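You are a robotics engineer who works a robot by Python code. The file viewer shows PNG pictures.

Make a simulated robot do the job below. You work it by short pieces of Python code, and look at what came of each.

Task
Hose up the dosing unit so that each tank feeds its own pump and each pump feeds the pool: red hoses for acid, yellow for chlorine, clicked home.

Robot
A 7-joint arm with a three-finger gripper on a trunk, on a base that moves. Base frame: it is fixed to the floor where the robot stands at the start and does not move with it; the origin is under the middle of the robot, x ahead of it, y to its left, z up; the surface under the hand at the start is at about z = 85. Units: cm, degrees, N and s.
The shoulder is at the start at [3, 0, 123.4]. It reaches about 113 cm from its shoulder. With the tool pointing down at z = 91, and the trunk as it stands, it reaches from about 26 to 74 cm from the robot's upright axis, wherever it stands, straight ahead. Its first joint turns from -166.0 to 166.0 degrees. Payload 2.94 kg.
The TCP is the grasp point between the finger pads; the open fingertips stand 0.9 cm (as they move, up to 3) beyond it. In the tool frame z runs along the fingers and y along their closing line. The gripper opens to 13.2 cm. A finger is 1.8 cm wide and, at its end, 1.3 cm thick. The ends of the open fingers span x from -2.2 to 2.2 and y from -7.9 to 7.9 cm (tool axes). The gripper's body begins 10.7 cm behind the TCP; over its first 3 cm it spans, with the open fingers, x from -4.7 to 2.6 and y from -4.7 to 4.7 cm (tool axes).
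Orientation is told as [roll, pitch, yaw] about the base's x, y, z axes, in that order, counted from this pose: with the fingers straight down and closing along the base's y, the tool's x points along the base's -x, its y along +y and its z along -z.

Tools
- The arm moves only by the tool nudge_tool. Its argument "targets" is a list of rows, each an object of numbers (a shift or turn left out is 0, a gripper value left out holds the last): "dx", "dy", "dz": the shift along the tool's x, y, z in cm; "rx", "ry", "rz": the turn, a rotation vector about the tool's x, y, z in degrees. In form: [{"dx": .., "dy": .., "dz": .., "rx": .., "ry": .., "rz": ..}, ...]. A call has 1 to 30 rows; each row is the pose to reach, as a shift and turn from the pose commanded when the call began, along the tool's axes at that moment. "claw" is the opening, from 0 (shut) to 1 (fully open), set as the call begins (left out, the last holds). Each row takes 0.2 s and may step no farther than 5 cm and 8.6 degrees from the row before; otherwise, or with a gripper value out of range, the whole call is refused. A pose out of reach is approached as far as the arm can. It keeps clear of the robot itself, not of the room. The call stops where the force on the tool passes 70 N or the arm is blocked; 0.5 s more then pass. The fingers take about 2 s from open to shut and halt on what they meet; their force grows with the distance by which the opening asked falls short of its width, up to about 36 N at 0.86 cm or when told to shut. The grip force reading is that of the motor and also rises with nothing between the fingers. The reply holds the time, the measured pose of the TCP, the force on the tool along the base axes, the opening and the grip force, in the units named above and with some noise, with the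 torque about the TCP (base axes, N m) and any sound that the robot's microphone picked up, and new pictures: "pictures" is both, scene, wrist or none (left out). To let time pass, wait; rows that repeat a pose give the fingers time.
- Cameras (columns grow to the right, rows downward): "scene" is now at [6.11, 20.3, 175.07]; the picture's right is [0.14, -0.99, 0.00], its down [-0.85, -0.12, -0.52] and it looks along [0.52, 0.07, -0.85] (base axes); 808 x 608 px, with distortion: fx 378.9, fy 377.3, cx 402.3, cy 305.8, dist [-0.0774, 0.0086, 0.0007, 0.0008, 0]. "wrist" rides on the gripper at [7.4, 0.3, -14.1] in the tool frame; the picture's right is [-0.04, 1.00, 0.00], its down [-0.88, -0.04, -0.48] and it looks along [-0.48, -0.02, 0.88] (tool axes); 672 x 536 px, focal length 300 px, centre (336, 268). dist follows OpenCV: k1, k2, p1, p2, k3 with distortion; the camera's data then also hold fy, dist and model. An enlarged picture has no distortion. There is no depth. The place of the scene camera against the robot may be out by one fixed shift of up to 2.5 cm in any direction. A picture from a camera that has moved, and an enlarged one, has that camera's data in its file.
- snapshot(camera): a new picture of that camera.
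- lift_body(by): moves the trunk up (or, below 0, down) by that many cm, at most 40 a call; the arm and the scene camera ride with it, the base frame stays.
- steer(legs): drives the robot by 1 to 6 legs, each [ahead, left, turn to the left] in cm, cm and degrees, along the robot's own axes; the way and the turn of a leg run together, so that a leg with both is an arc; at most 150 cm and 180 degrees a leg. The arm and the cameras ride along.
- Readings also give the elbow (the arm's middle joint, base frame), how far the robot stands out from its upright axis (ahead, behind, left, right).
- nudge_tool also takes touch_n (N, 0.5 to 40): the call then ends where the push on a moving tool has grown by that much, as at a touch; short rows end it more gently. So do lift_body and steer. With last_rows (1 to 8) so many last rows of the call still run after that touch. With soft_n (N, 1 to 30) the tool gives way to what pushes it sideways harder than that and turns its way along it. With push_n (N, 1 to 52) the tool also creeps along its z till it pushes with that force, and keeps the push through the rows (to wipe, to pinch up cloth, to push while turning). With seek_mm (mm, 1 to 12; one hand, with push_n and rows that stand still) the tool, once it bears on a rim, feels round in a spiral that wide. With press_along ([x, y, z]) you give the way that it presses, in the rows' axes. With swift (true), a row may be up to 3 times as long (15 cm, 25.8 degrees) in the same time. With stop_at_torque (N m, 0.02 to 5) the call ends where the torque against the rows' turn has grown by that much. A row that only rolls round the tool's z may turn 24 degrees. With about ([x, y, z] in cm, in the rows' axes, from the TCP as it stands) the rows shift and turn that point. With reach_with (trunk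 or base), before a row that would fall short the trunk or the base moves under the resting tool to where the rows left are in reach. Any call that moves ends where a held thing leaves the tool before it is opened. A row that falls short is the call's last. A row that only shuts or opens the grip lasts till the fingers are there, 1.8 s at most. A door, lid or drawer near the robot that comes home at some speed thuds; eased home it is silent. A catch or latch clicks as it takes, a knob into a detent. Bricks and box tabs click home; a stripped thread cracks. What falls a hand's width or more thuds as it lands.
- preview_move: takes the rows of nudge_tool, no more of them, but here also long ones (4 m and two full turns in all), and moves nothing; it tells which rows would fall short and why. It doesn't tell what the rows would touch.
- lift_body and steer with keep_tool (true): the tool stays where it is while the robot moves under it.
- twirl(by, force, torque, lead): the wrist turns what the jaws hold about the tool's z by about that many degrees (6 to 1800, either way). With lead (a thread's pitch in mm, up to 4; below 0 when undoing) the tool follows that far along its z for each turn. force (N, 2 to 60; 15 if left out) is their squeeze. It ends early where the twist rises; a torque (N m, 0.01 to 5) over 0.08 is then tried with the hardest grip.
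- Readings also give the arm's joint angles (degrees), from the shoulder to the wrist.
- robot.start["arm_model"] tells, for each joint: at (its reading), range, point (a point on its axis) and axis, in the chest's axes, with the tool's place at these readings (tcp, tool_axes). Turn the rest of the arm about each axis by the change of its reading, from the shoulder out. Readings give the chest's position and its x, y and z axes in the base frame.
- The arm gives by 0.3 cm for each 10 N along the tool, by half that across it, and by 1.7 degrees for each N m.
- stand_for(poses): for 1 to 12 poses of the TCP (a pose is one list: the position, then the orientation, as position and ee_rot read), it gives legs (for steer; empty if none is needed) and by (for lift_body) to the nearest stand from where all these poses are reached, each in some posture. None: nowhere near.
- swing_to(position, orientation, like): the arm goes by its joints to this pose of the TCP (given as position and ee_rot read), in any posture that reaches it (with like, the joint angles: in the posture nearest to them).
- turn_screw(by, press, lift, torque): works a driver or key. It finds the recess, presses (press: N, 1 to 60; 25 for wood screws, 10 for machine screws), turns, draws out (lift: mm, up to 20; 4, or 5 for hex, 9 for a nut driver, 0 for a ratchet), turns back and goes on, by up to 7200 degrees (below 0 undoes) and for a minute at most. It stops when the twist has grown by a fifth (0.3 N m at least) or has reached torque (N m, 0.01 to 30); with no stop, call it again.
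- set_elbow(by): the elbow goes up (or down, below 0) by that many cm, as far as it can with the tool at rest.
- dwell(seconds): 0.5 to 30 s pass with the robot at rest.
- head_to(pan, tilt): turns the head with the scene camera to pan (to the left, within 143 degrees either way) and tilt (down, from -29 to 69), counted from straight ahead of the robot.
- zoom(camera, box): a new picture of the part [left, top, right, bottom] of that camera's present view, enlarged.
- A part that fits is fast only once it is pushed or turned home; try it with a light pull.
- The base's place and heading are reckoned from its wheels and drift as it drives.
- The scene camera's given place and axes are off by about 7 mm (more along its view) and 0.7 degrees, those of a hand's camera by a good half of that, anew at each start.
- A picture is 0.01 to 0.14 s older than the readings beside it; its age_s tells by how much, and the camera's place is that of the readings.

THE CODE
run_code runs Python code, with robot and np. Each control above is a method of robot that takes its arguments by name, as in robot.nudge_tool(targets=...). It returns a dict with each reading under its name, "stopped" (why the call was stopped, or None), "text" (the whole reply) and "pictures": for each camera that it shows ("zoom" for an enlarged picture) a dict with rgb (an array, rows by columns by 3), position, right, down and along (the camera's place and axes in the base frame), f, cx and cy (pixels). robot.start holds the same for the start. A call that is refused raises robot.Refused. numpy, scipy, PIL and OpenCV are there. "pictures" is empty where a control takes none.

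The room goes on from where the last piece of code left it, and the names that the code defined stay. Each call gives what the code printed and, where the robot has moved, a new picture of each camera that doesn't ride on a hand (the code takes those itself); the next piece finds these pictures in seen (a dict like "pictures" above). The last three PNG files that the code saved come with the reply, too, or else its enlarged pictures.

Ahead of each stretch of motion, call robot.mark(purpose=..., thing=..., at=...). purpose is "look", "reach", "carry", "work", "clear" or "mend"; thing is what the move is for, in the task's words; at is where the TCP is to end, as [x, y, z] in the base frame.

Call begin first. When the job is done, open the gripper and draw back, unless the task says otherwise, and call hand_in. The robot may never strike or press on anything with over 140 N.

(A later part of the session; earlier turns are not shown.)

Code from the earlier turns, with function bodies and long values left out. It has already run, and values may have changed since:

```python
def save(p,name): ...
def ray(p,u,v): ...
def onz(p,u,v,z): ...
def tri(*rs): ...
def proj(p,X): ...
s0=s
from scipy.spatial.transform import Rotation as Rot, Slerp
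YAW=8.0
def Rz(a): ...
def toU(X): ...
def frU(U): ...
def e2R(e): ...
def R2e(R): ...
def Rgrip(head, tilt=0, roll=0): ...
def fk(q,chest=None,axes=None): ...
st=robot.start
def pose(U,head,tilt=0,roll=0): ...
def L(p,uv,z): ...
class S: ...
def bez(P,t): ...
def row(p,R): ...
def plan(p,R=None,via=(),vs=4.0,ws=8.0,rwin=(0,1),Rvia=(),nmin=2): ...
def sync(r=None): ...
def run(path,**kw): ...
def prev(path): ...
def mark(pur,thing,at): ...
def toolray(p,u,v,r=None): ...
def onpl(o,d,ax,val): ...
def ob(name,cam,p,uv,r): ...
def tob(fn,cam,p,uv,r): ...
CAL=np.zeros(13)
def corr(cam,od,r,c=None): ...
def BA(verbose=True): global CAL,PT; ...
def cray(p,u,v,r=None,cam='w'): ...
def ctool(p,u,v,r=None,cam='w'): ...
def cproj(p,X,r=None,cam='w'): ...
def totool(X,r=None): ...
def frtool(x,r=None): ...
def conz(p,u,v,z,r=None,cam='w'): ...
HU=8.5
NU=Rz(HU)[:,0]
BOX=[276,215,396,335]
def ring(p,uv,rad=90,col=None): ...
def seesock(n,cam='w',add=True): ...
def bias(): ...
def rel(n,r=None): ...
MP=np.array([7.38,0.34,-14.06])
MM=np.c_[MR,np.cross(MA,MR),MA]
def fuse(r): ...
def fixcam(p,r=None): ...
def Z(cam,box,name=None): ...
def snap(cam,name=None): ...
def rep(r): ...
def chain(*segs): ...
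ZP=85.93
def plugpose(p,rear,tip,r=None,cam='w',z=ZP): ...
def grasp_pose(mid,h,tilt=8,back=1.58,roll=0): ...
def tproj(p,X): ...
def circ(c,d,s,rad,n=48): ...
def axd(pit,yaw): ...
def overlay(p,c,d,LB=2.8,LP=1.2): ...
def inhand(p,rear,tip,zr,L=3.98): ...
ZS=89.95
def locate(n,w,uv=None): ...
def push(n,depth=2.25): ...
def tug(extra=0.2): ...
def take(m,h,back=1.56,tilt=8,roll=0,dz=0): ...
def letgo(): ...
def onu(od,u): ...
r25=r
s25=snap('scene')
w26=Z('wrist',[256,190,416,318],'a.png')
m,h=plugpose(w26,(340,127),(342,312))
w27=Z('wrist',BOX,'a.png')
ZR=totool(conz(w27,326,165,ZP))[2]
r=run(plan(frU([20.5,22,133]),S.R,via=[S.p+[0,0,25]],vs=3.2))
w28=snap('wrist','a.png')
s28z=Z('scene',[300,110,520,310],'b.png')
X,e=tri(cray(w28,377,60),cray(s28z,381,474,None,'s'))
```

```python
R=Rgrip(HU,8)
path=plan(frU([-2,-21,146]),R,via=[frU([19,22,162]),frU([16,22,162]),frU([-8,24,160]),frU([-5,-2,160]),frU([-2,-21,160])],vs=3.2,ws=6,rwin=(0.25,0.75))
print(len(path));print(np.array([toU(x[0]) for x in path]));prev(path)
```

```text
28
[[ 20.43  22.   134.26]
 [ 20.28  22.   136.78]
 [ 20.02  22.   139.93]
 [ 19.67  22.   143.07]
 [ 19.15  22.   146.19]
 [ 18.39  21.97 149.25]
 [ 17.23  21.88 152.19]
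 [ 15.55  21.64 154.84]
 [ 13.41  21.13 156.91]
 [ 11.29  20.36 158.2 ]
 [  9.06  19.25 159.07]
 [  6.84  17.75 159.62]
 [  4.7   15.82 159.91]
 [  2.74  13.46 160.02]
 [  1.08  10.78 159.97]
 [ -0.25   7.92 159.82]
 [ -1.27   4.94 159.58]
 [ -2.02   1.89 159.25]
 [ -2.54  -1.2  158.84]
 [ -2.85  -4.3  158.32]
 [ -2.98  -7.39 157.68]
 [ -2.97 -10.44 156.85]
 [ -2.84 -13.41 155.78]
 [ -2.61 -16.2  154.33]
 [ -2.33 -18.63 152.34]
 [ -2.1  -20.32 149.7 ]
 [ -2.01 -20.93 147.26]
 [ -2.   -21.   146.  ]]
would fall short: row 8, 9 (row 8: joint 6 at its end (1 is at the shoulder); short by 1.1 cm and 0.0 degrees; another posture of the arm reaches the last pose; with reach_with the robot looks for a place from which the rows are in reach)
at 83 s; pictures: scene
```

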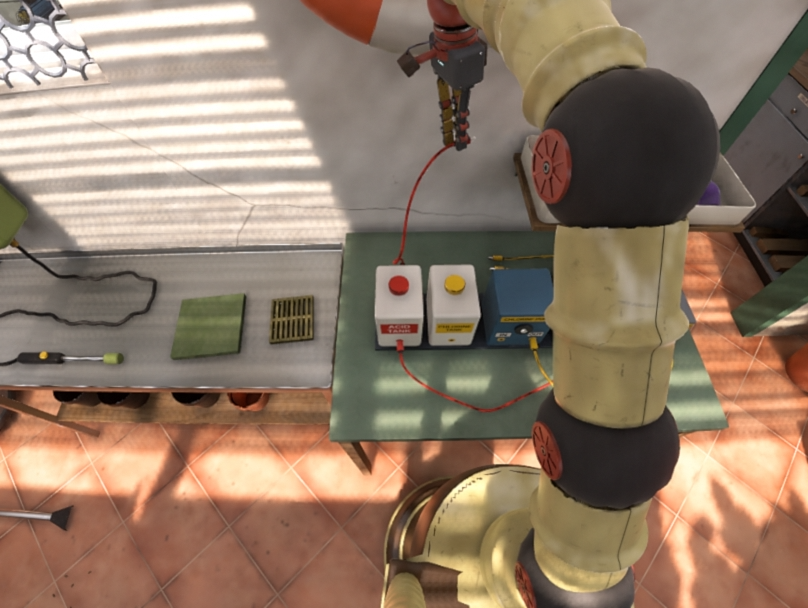

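```python
def sched(path,keys):
    n=len(path);K=np.array(keys,float);out=[]
    for i,(p,_) in enumerate(path):
        t=(i+1)/n;out.append((p,Rgrip(*[np.interp(t,K[:,0],K[:,j]) for j in (1,2,3)])))
    return out
path2=sched(path,[(0,-58.9,8,0),(0.25,-58.9,8,13),(0.32,-55,9,13),(0.6,-15,13,5),(0.8,HU,11,0),(1,HU,8,0)])
t=robot.preview_move(targets=[row(*x) for x in path2])['text'];print(t)
if 'every row' in t:
    r=run(path2);r29=r
    w29=snap('wrist','a.png');s29=snap('scene')
```

```text
every row is in reach
t 89.7 stop None U [ -2.17 -20.92 146.07] rot [ 0.14 -8.15  8.41] F [-0.23  0.54  0.9 ] T [0.02, -0.04, 0.01] w 1.55 ff 36.1 q [30.4, 12.9, -2.5, 76.9, 5.3, 86.2, -39.0]
  err [-0.17  0.08  0.07] [ 0.16 -0.13 -0.07]
at 90 s; pictures: scene, a.png
```

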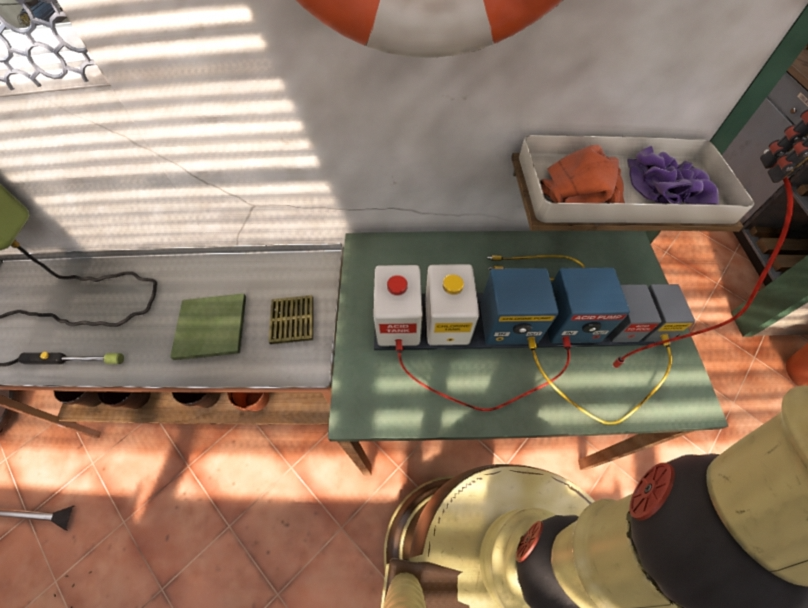

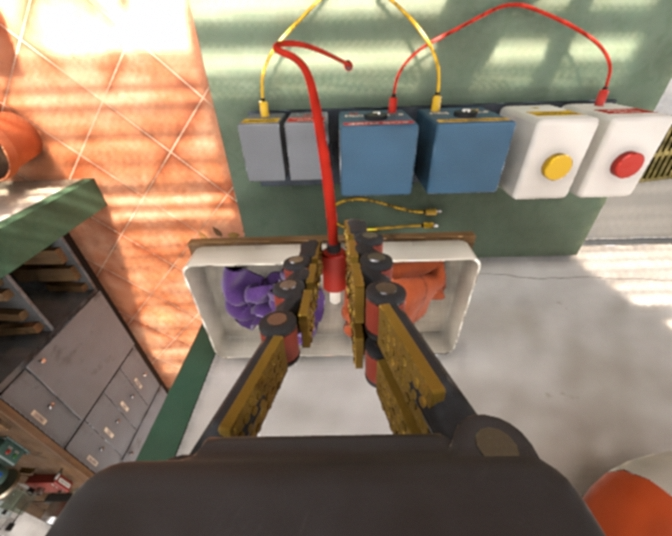

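```python
X,e=tri(cray(w29,348,65),cray(s29,619,362,None,'s'));print(toU(X),e)
X,e=tri(cray(w29,277,46),cray(s29,738,317,None,'s'));print(toU(X),e)
w29z=Z('wrist',BOX,'a.png');w29y=Z('wrist',[290,20,410,116],'b.png');s29z=Z('scene',[580,330,660,390],'c.png')
```

```text
[ -9.87 -18.32  94.12] [0.02, 0.02]
[-12.7  -26.64 120.43] [0.01, 0.01]
at 91 s; pictures: a.png, b.png, c.png
```

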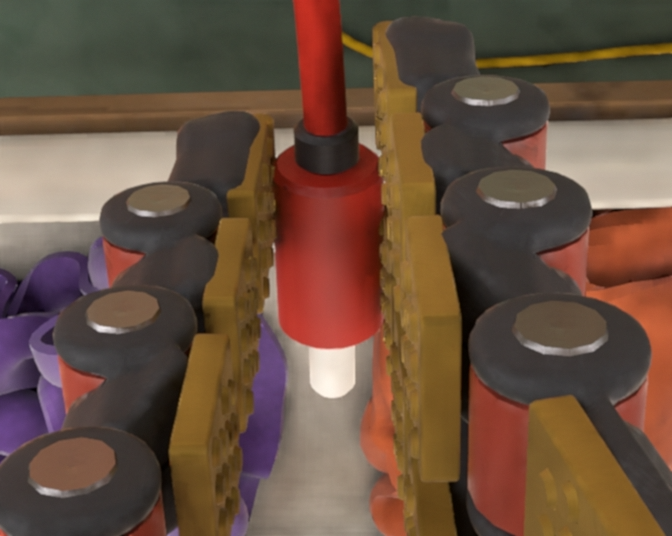

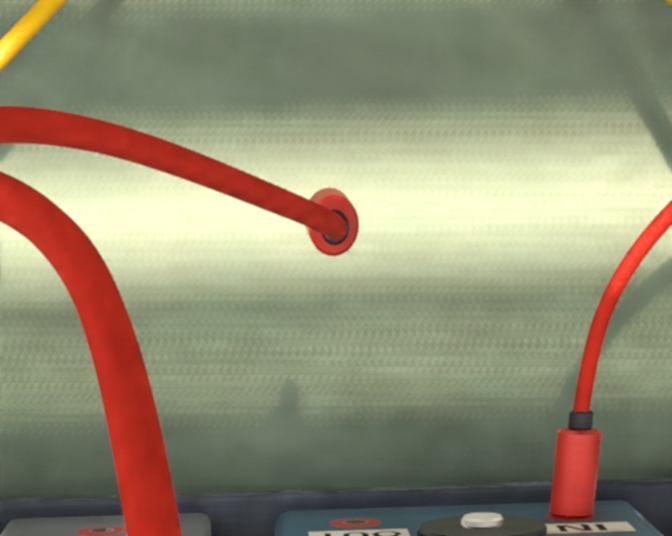

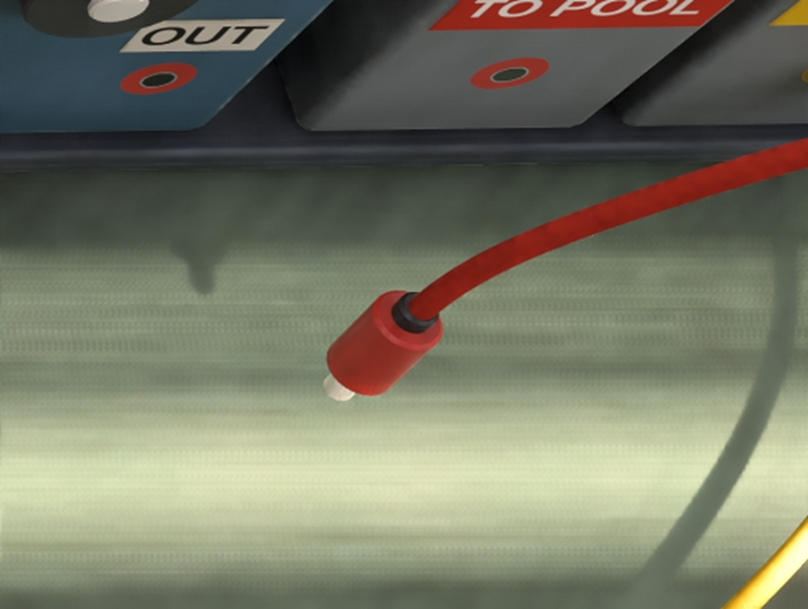

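```python
path=plan(frU([-8.5,-25.5,106]),Rgrip(HU,8),via=[frU([-1.5,-20,134]),frU([-9,-22,124])],vs=2.8);print(len(path))
r=run(path);r30=r
w30=snap('wrist','a.png');s30=snap('scene')
```

```text
17
t 94.8 stop None U [ -8.47 -25.55 105.96] rot [ 0.17 -8.14  8.36] F [-0.45 -0.34 -1.  ] T [0.03, -0.03, -0.01] w 1.55 ff 35.8 q [38.5, 14.8, 21.2, 102.5, 10.4, 36.3, -55.2]
  err [ 0.03 -0.05 -0.04] [ 0.19 -0.12 -0.12]
at 95 s; pictures: scene, a.png
```

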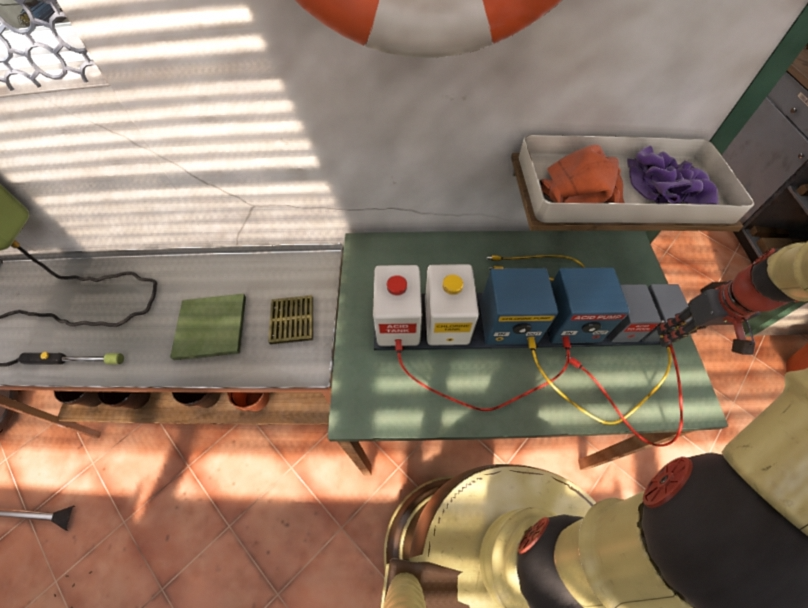

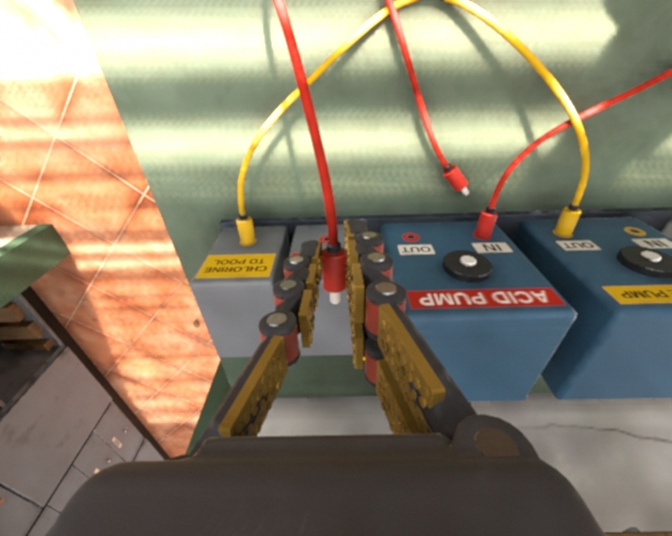

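```python
plugpose(w30,(451,173),(467,193))
r=run(plan(frU([-10.5,-30.5,96.5]),Rgrip(HU,8),vs=2.2));r31=r
w31=snap('wrist','a.png')
```

```text
rear [ -7.06 -12.54  85.93] tip [ -4.66 -10.2   85.93] L 3.35 head(base) 52.1
t 96.7 stop None U [-10.44 -30.43  96.58] rot [ 0.11 -8.14  8.41] F [-0.58  0.18  0.4 ] T [-0.01, -0.01, -0.03] w 1.55 ff 36.6 q [43.4, 24.0, 25.3, 97.3, 13.6, 28.9, -63.6]
  err [0.06 0.07 0.08] [ 0.13 -0.12 -0.07]
at 97 s; pictures: scene, a.png
```

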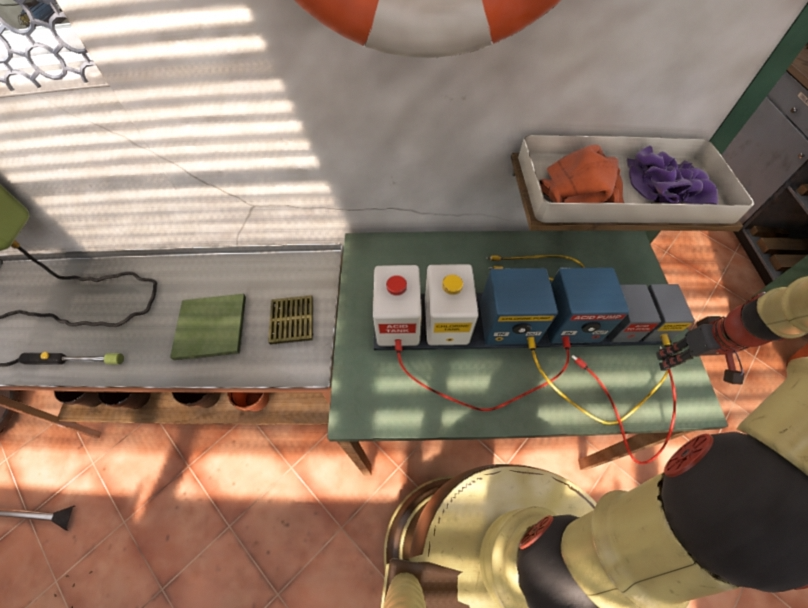

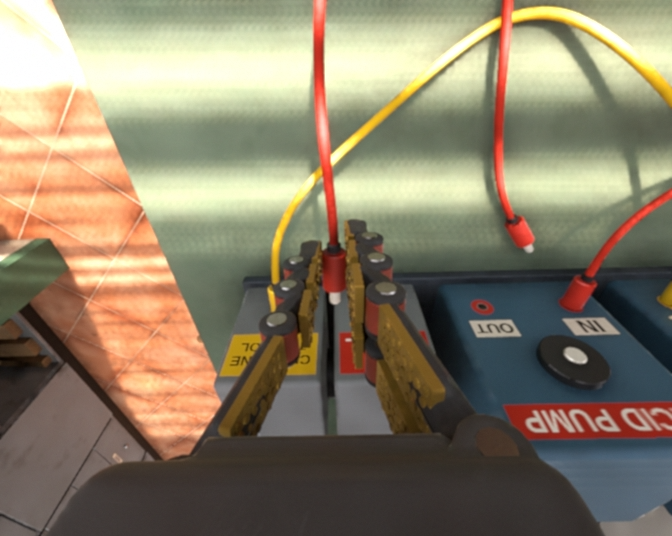

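```python
w31z=Z('wrist',[460,185,580,281],'a.png');s31z=Z('scene',[545,330,625,390],'b.png')
```

```text
at 97 s; pictures: a.png, b.png
```

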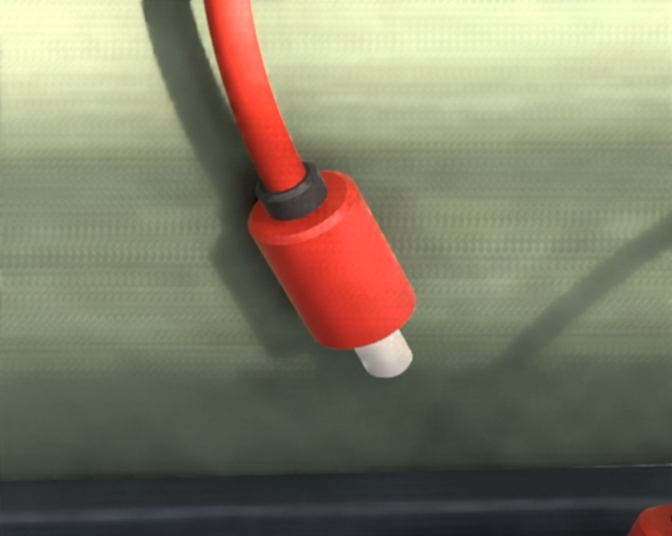

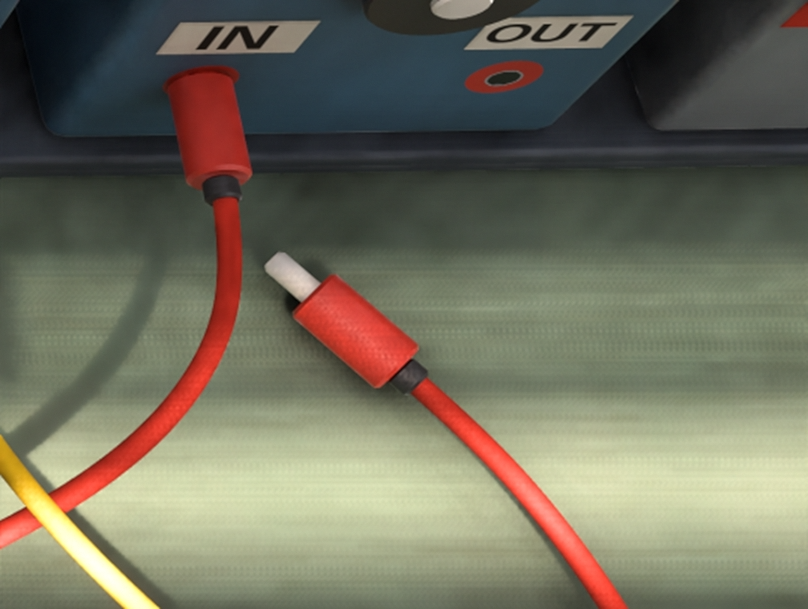

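```python
plugpose(w31z,(300,203),(392,362));plugpose(s31z,(398,367),(272,260),None,'s')
print([toU(conz(s31z,*uv,z,None,'s')) for uv,z in [((226,200),89.9),((228,290),89.5),((200,370),89),((130,460),88)]])
for n in ['AcOut']:
    for c in 'ws':
        od=seesock(n,c,add=False)
        if od is not None: print(n,Rz(YAW).T@(onpl(*od,2,ZS)-PT[n]))
```

```text
rear [ -7.81 -14.57  85.93] tip [ -4.74 -12.03  85.93] L 3.99 head(base) 47.6
rear [ -7.67 -14.1   85.93] tip [ -4.6  -11.54  85.93] L 4.0 head(base) 47.7
[array([-4.6 , -8.86, 89.9 ]), array([-6.93, -8.5 , 89.5 ]), array([-8.89, -7.51, 89.  ]), array([-10.89,  -5.63,  88.  ])]
AcOut w pred [343.98 271.56] seen [325.79 266.01] [36.94 64.95]
AcOut [-0.17 -0.35  0.05]
AcOut s pred [396.85 306.09] seen [399.01 307.3 ] [ 9.32 26.14]
AcOut [-0.11 -0.06  0.05]
at 97 s; pictures: 243_zoom.png, 245_zoom.png
```

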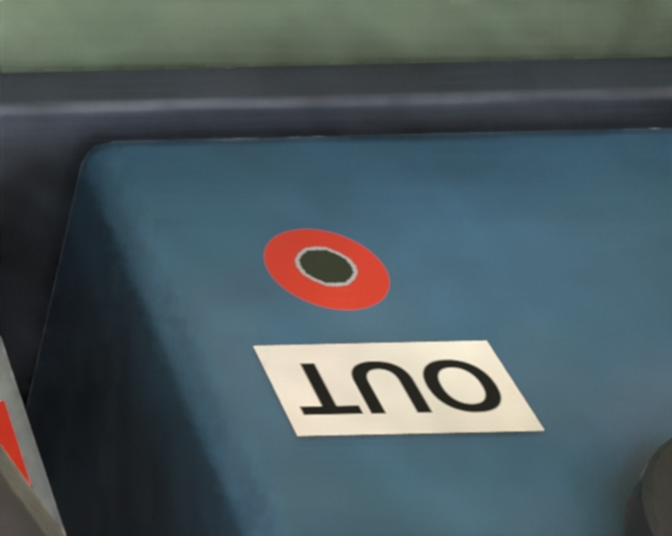

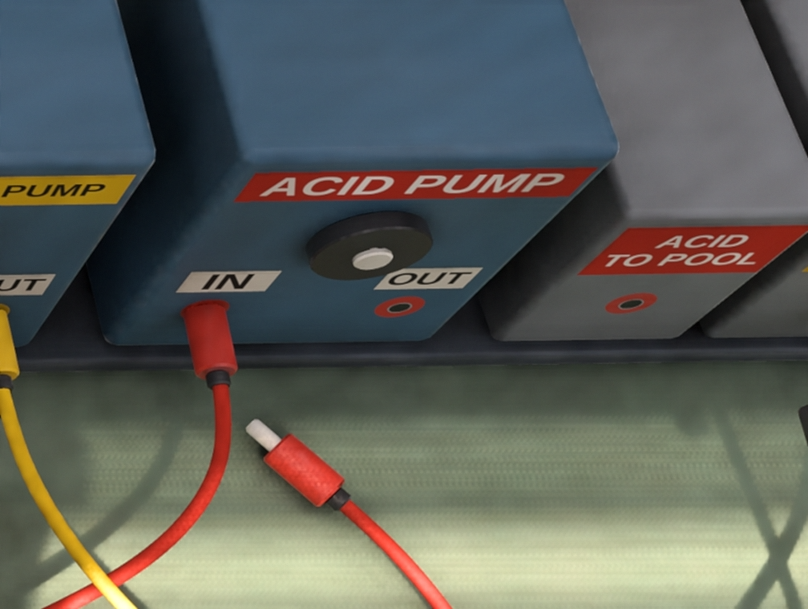

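```python
a,TIP,ax=inhand(w29z,(326.5,164.5),(332.5,386.5),ZR,L=4.12)
PT['AcPool']=PT['AcPool']+Rz(YAW)@np.array([-0.15,-0.3,0]);PT['AcPool'][2]=ZS
PT['AcOut']=PT['AcOut']+Rz(YAW)@np.array([-0.15,-0.3,0]);PT['AcOut'][2]=ZS
R=Rgrip(HU,8.5)
p=PT['AcPool']-NU*1.0-R@TIP-np.array([-0.03,0,0.1])
path=plan(p,R,via=[p-NU*2.5+[0,0,0.5]],vs=1.6)
r=run(path);r32=r
w32f=snap('wrist','b.png');w32=Z('wrist',BOX,'a.png');s32=Z('scene',[590,300,690,375],'c.png')
print(cproj(w32,PT['AcPool']),cproj(w32,frtool(TIP)),rel('AcPool'))
```

```text
rear [-37.12   8.27   2.19] tip [-46.78   8.3   -4.42] tilt needed -34.4 yaw 0.2
t 103.3 stop None U [-47.76 -35.41  78.53] rot [ 0.09 -8.46  8.43] F [-0.79 -1.3  -0.6 ] T [-0.02, -0.03, 0.01] w 1.55 ff 36.0 q [85.1, 30.4, 45.9, 89.5, 30.5, 16.8, -123.2]
{'heard': 'thud'}
  err [-0.03 -0.04 -0.03] [ 0.08  0.06 -0.05]
[ 710.11 1930.85] [ 709.62 1919.28] [-0.99 -0.11 -0.15]
at 104 s; pictures: scene, b.png, a.png, c.png
```

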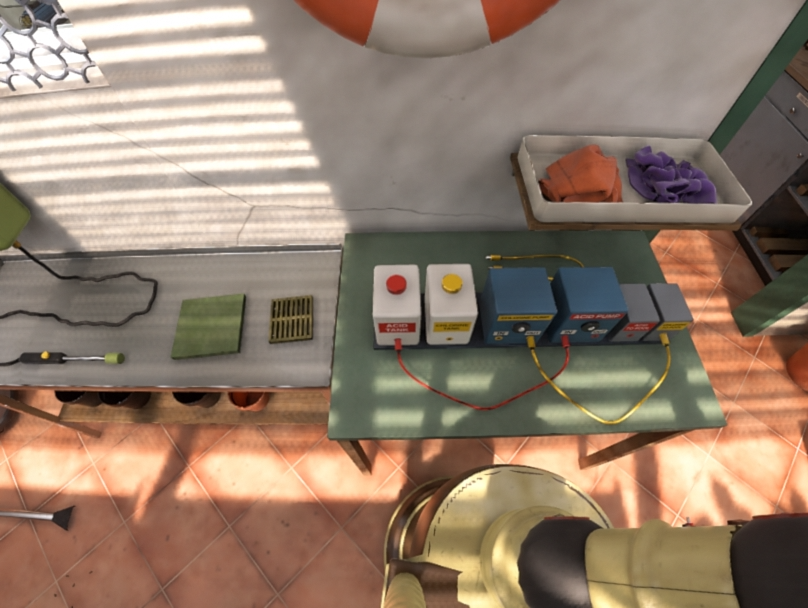

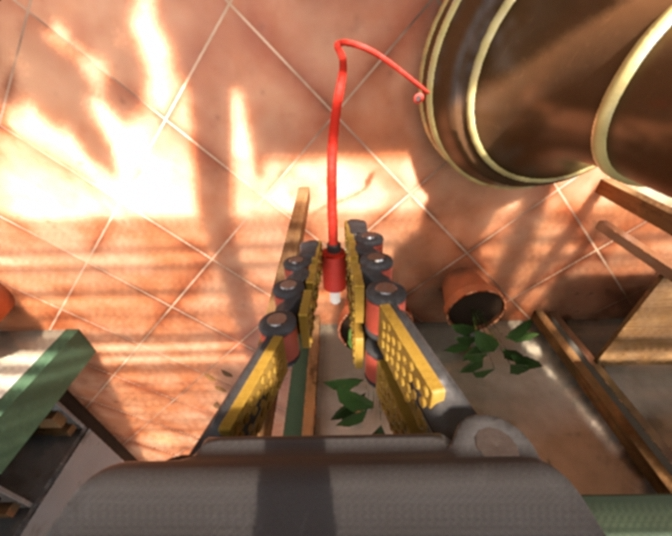

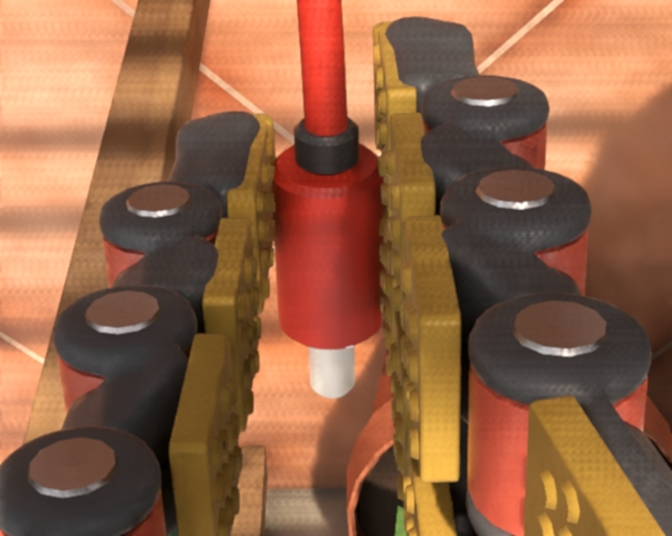

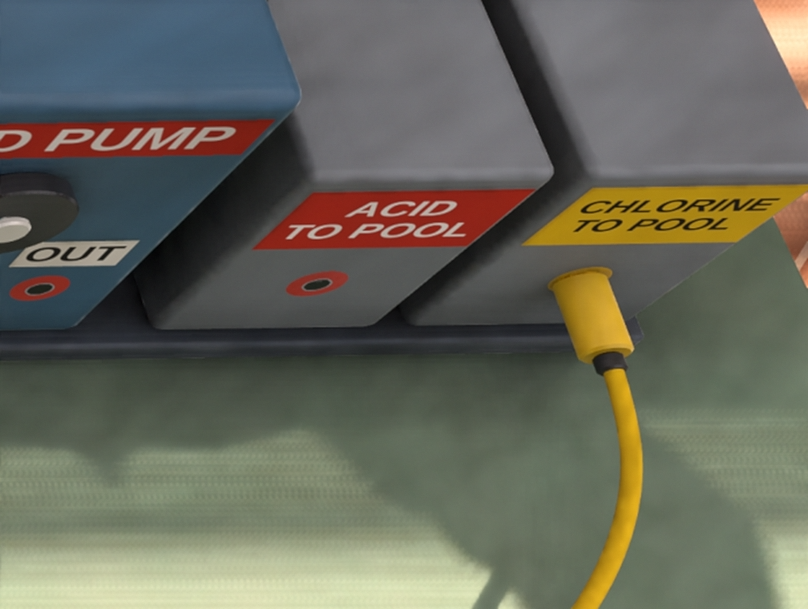

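```python
def ctool(p,u,v,r=None,cam='w'):
    d=MM@np.array([(u-p['cx'])/p['f'],(v-p['cy'])/p['f'],1]);d/=np.linalg.norm(d)
    return MP+CAL[:3],Rot.from_rotvec(CAL[3:6],degrees=True).apply(d)
_inhand=inhand
def inhand(*a,**k):
    o=_inhand(*a,**k);assert np.linalg.norm(o[1]-[-3.6,0,2.8])<1.0;return o
a,TIP,ax=inhand(w32,(326.5,164.5),(332.5,386.5),ZR,L=4.12)
p=frU([-4,-24.5,146])
mark('mend','rear red hose back over the table',p)
path=plan(p,Rgrip(HU,8),via=[frU([-42,-36,125]),frU([-36,-33,160]),frU([-14,-26,150])],vs=4.0)
print(len(path));print(np.array([toU(x[0]) for x in path])[10:])
t=robot.preview_move(targets=[row(*x) for x in path])['text'];print(t)
if 'every row' in t:
    r=run(path);r33=r
    w33=snap('wrist','a.png');s33=snap('scene')
```

```text
rear [ 0.37 -0.02  2.19] tip [-3.71 -0.07  2.76] tilt needed 7.9 yaw -0.8
26
[[-41.13 -34.67 118.76]
 [-40.11 -34.41 122.62]
 [-38.96 -34.1  126.44]
 [-37.65 -33.72 130.19]
 [-36.14 -33.28 133.87]
 [-34.38 -32.74 137.41]
 [-32.29 -32.1  140.76]
 [-29.82 -31.33 143.8 ]
 [-26.89 -30.43 146.36]
 [-23.51 -29.41 148.22]
 [-19.81 -28.32 149.22]
 [-15.97 -27.25 149.35]
 [-12.15 -26.24 148.78]
 [ -8.41 -25.35 147.69]
 [ -5.47 -24.75 146.59]
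 [ -4.   -24.5  146.  ]]
every row is in reach
t 110.5 stop None U [ -4.08 -24.6  146.15] rot [ 0.11 -8.04  8.43] F [-0.23  0.54 -0.3 ] T [-0.02, -0.08, -0.03] w 1.55 ff 35.7 q [34.4, 10.5, 5.2, 70.7, 5.5, 87.7, -43.0]
  err [-0.08 -0.1   0.15] [ 0.11 -0.03 -0.06]
at 111 s; pictures: scene, a.png
```

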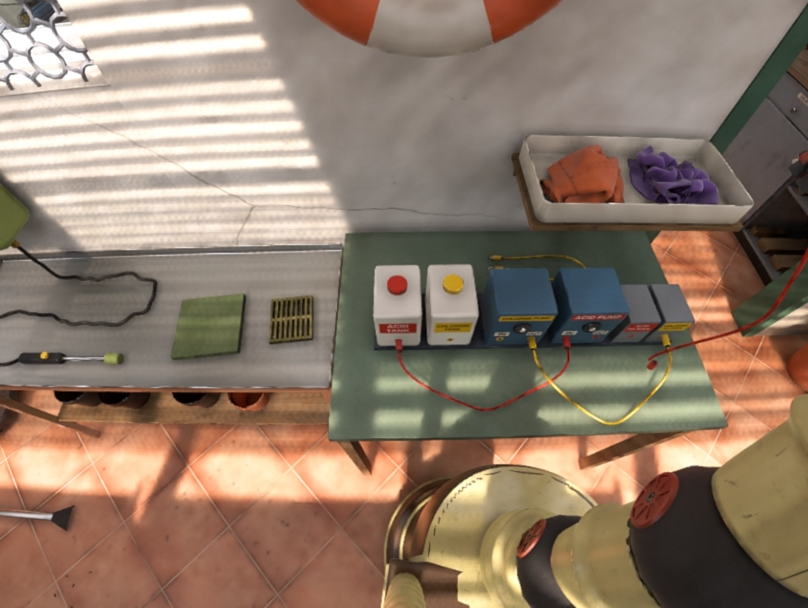

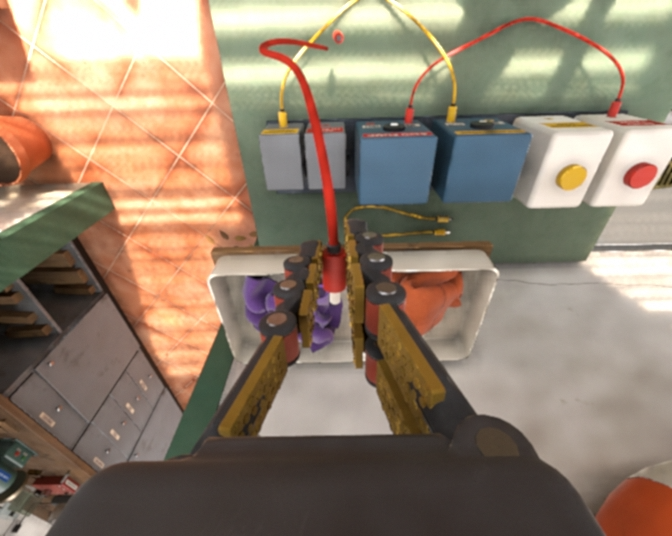

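```python
r=robot.dwell(seconds=1.5);rep(r)
w33=snap('wrist');s33=snap('scene')
w33y=Z('wrist',[280,10,400,106],'a.png');s33z=Z('scene',[600,330,700,405],'b.png')
```

```text
t 115.8 stop None U [ -4.07 -24.61 146.14] rot [ 0.12 -7.98  8.42] F [-0.34  1.16  0.1 ] T [0.03, -0.01, 0.04] w 1.55 ff 36.6 q [34.4, 10.5, 5.2, 70.6, 5.5, 87.7, -43.0]
{'mean force': [-0.11, -0.01, -0.59]}
at 116 s; pictures: scene, a.png, b.png
```

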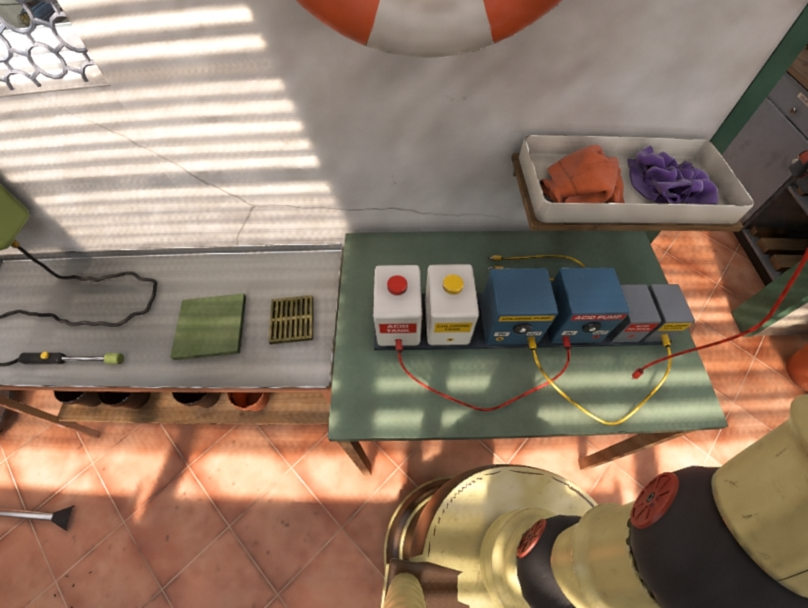

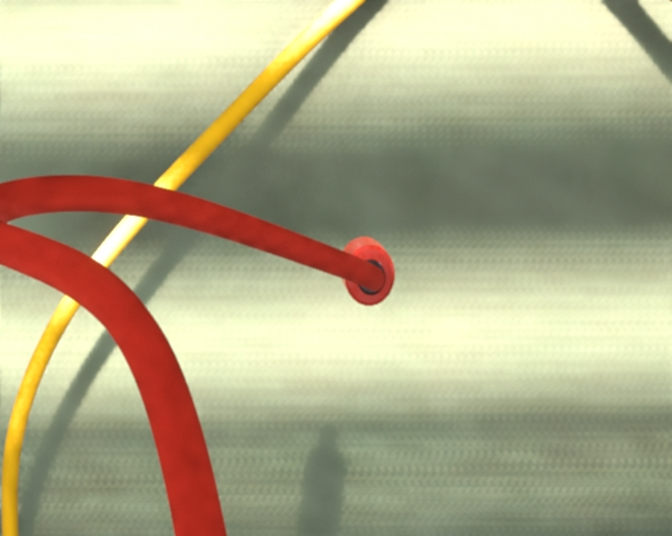

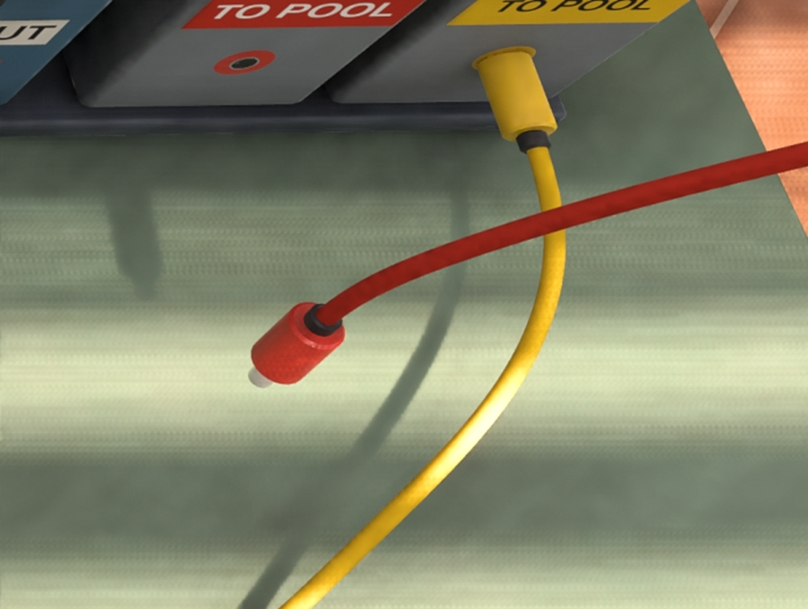

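```python
def prepose(n,R,b=(-0.03,0,0.1)):
    p=PT[n]-NU*1.0-R@TIP-np.array(b);assert np.linalg.norm(p-PT[n])<7;return p
R=Rgrip(HU,8.5);p=prepose('AcPool',R)
mark('carry','red hose plug to acid to pool',p+NU*2.4)
path=plan(p,R,via=[frU([-2.5,-23,132]),frU([-10,-25,124]),frU([-13,-32,104]),p-NU*3+[0,0,1]],vs=2.8);print(len(path))
r=run(path);r34=r
w34f=snap('wrist','b.png');w34=Z('wrist',BOX,'a.png');s34=Z('scene',[555,320,675,410],'c.png')
print(cproj(w34,PT['AcPool']),cproj(w34,frtool(TIP)),rel('AcPool'))
```

```text
22
t 122.0 stop None U [ -6.11 -26.65  92.15] rot [ 0.1  -8.6   8.62] F [ 0.57 -0.28  1.5 ] T [0.01, -0.02, -0.01] w 1.55 ff 35.3 q [37.6, 23.9, 34.5, 90.9, 14.9, 25.3, -59.6]
  err [ 0.15 -0.02  0.11] [ 0.11 -0.09  0.13]
[334.66 423.23] [332.5 386.5] [-0.82 -0.01  0.02]
at 122 s; pictures: scene, b.png, a.png, c.png
```

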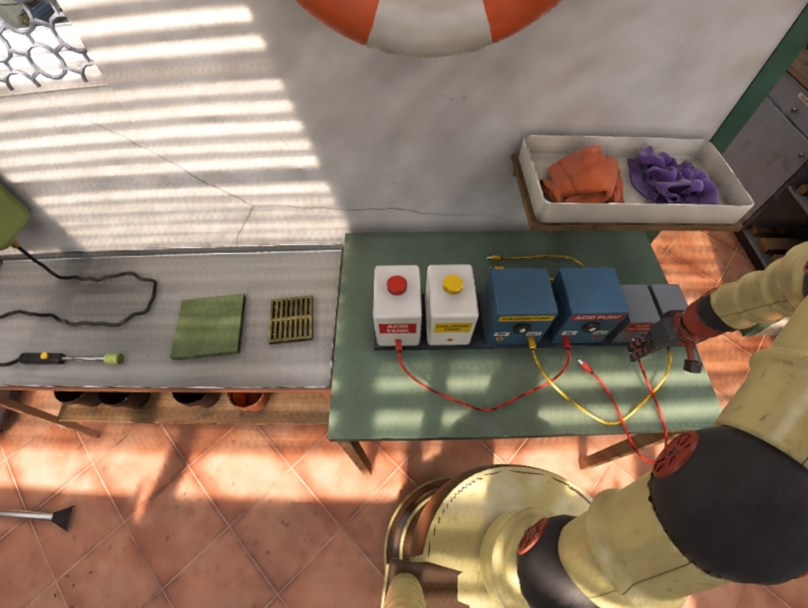

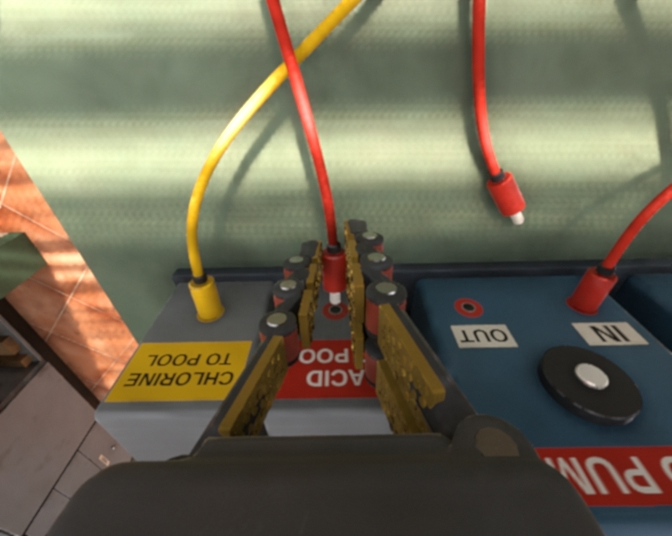

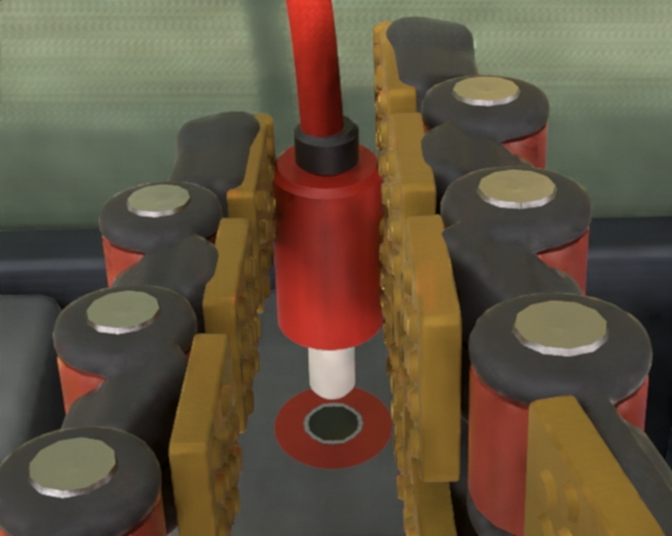

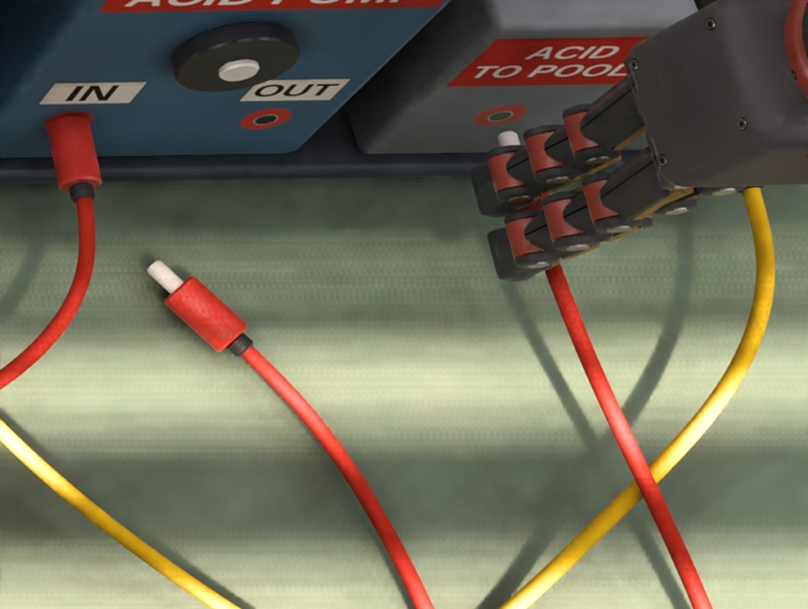

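```python
locate('AcPool',w34,(333.5,424))
assert np.linalg.norm(rel('AcPool'))<1.5
mark('work','red hose plug into acid to pool',S.p+NU*2.2)
r=push('AcPool')
if 'heard' in r: f=tug(0.3);print(rel('AcPool'))
w35=Z('wrist',BOX,'a.png');r35=S.last
s35=Z('scene',[555,335,635,395],'b.png');w35z=Z('wrist',[460,120,580,216],'c.png')
```

```text
AcPool seen [333.5 424. ] moved by [ 0.02 -0.02  0.  ]
rel [-0.83  0.01  0.02]
t 125.2 stop stopped in row 12: the force on the tool changed by as much as was asked; the commanded pose now lies on the row's line, as far along as the tool got U [ -4.1  -26.59  92.19] rot [ 0.36 -7.7   8.42] F [-5.63 -1.23  2.4 ] T [0.0, 0.18, 0.04] w 1.55 ff 36.0 q [35.8, 26.5, 32.4, 88.8, 12.3, 27.3, -55.2]
{'heard': 'snap', 'stopped in row 12': "the force on the tool changed by as much as was asked; the commanded pose now lies on the row's line, as far along as the tool got"}
  err [-0.92  0.03  0.18] [ 0.24  0.84 -0.03]
time: 125.2
position: [56.1, -1.68, 92.18]
ee_rot: [0.3, -7.7, 8.4]
contact_force: [-5.4, -2.0, 2.4]
ft_torque: [0.0, 0.18, 0.04]
gripper_width: 1.55
finger_force: 36.0
joint angles: [35.8, 26.5, 32.4, 88.8, 12.3, 27.3, -55.2]
elbow: [31.61, 12.75, 151.84]
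joints allow a turn about the tool's z of: [230.0, -110.0]
trunk travel left (down, up): [-30.2, 23.8]
robot x, y, heading: [3.26, 31.14, 0.0]
stands out: [56.3, 27.0, 27.9, 40.0]
chest position: [3.55, 31.06, 123.58]
chest axes: [[1.0, -0.0029, -0.0031], [0.0029, 1.0, 0.0019], [0.0031, -0.0019, 1.0]]
head pan, tilt: [7.8, 58.5]
heard: snap
stopped in row 12: the force on the tool changed by as much as was asked; the commanded pose now lies on the row's line, as far along as the tool got
rel [ 1.15  0.05 -0.  ]
t 126.1 stop None U [ -4.13 -26.58  92.09] rot [-0.1  -8.48  8.56] F [-1.67  1.04  1.8 ] T [0.06, 0.07, 0.08] w 1.55 ff 35.7 q [36.0, 25.9, 33.0, 89.3, 13.7, 26.1, -56.8]
  err [ 0.27  0.01 -0.1 ] [-0.34 -0.84  0.08]
pull -1.7
[ 1.15  0.05 -0.04]
at 126 s; pictures: scene, a.png, b.png, c.png
```

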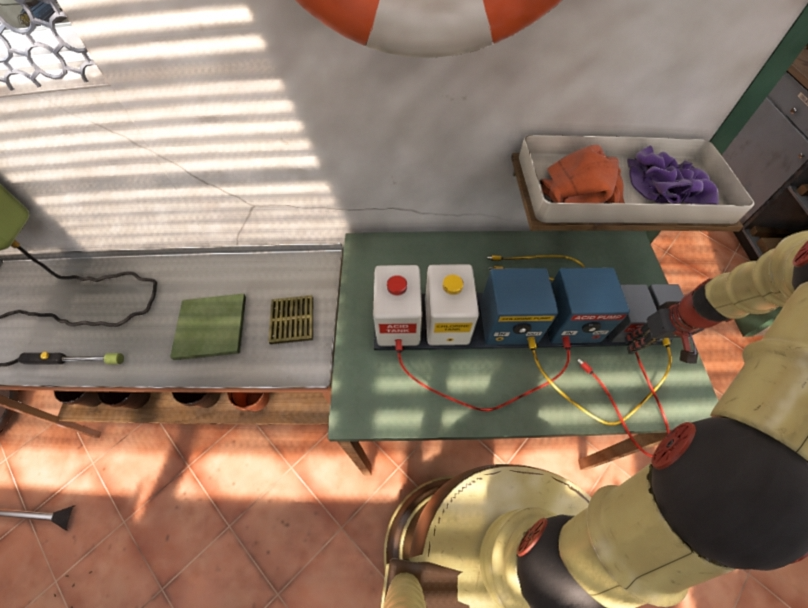

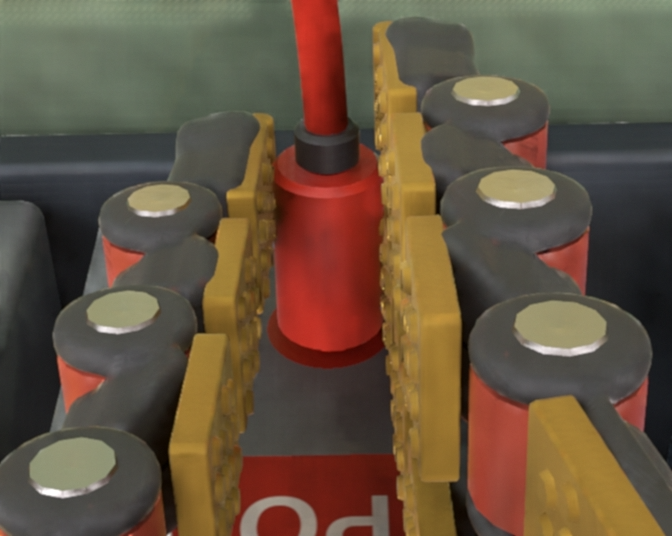

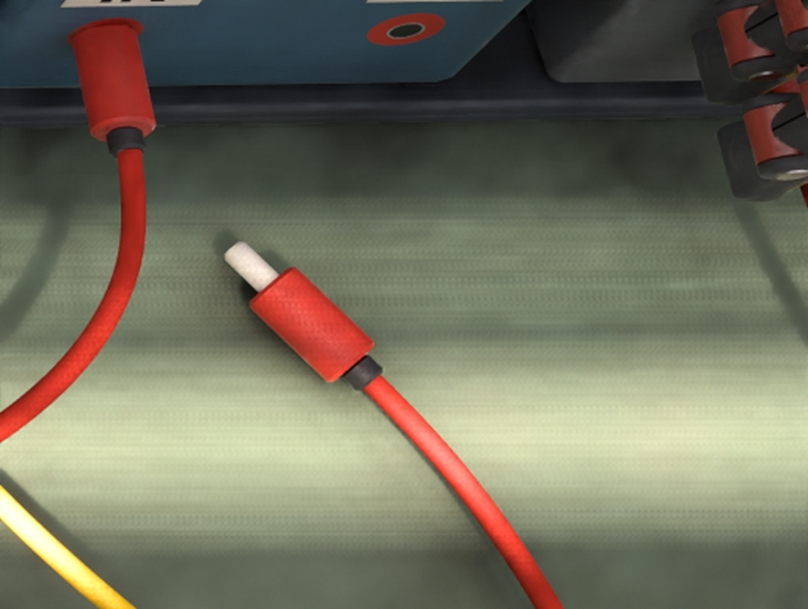

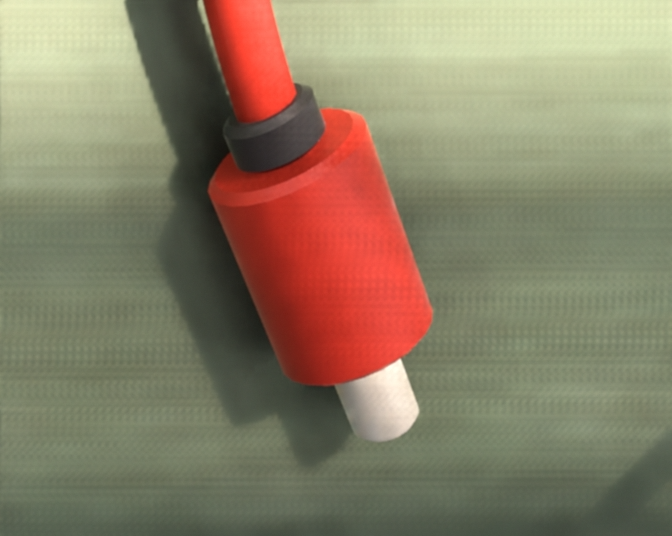

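```python
m,h=plugpose(w35z,(285,150),(386,417),r35);plugpose(s35,(353,362),(233,249),r35,'s')
sync();S.p=S.p-[0,0,0.1]
r=run([(S.p-NU*0.25,S.R)]*2);f=np.array(r['contact_force'])@NU;print(f,rel('AcPool'))
if f>1.8 and rel('AcPool')[0]>1.05:
    mark('clear','red hose plug at acid to pool',S.p+[0,0,4]);letgo()
    g,R=grasp_pose(m,h);p=g-R[:,2]*6.5
    mark('reach','free plug of the second red hose',g)
    path=plan(p,R,via=[S.p+[0,0,4.5]-NU*0.8,p+[0,0,2]],vs=2.8,ws=7.5,rwin=(0.2,0.95));print(len(path))
    r=run(path);r36=r
    w36=Z('wrist',[256,190,416,318],'a.png');w36f=snap('wrist','b.png')
```

```text
rear [ -9.1  -15.54  85.93] tip [ -5.93 -13.3   85.93] L 3.88 head(base) 43.2
rear [ -8.94 -15.15  85.93] tip [ -5.71 -12.81  85.93] L 3.98 head(base) 43.9
t 126.6 stop None U [ -4.08 -26.61  92.19] rot [-0.12 -8.75  8.72] F [8.07 1.39 1.8 ] T [0.07, -0.13, 0.11] w 1.55 ff 36.4 q [36.2, 25.6, 33.3, 89.5, 14.5, 25.7, -57.9]
  err [ 0.29 -0.03  0.2 ] [ 0.02 -0.27  0.15]
8.083847262046978 [1.2  0.03 0.08]
t 128.2 stop None U [ -4.4  -26.61  92.01] rot [-0.07 -8.32  8.71] F [ 0.59 -0.08 -0.6 ] T [-0.04, -0.03, 0.0] w 2.97 ff 0.1 q [36.2, 25.8, 33.1, 89.5, 13.6, 26.0, -57.0]
  err [-0.17 -0.03  0.02] [0.01 0.16 0.15]
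8
t 130.2 stop None U [ -9.79 -16.18  94.83] rot [-0.07 -8.29 43.5 ] F [ 0.21  0.07 -0.7 ] T [-0.01, -0.02, 0.03] w 2.97 ff 0.1 q [33.1, 11.8, 39.5, 101.5, 18.6, 26.3, -93.5]
  err [ 0.03 -0.14  0.1 ] [ 0.15 -0.26  0.24]
at 130 s; pictures: scene, a.png, b.png
```

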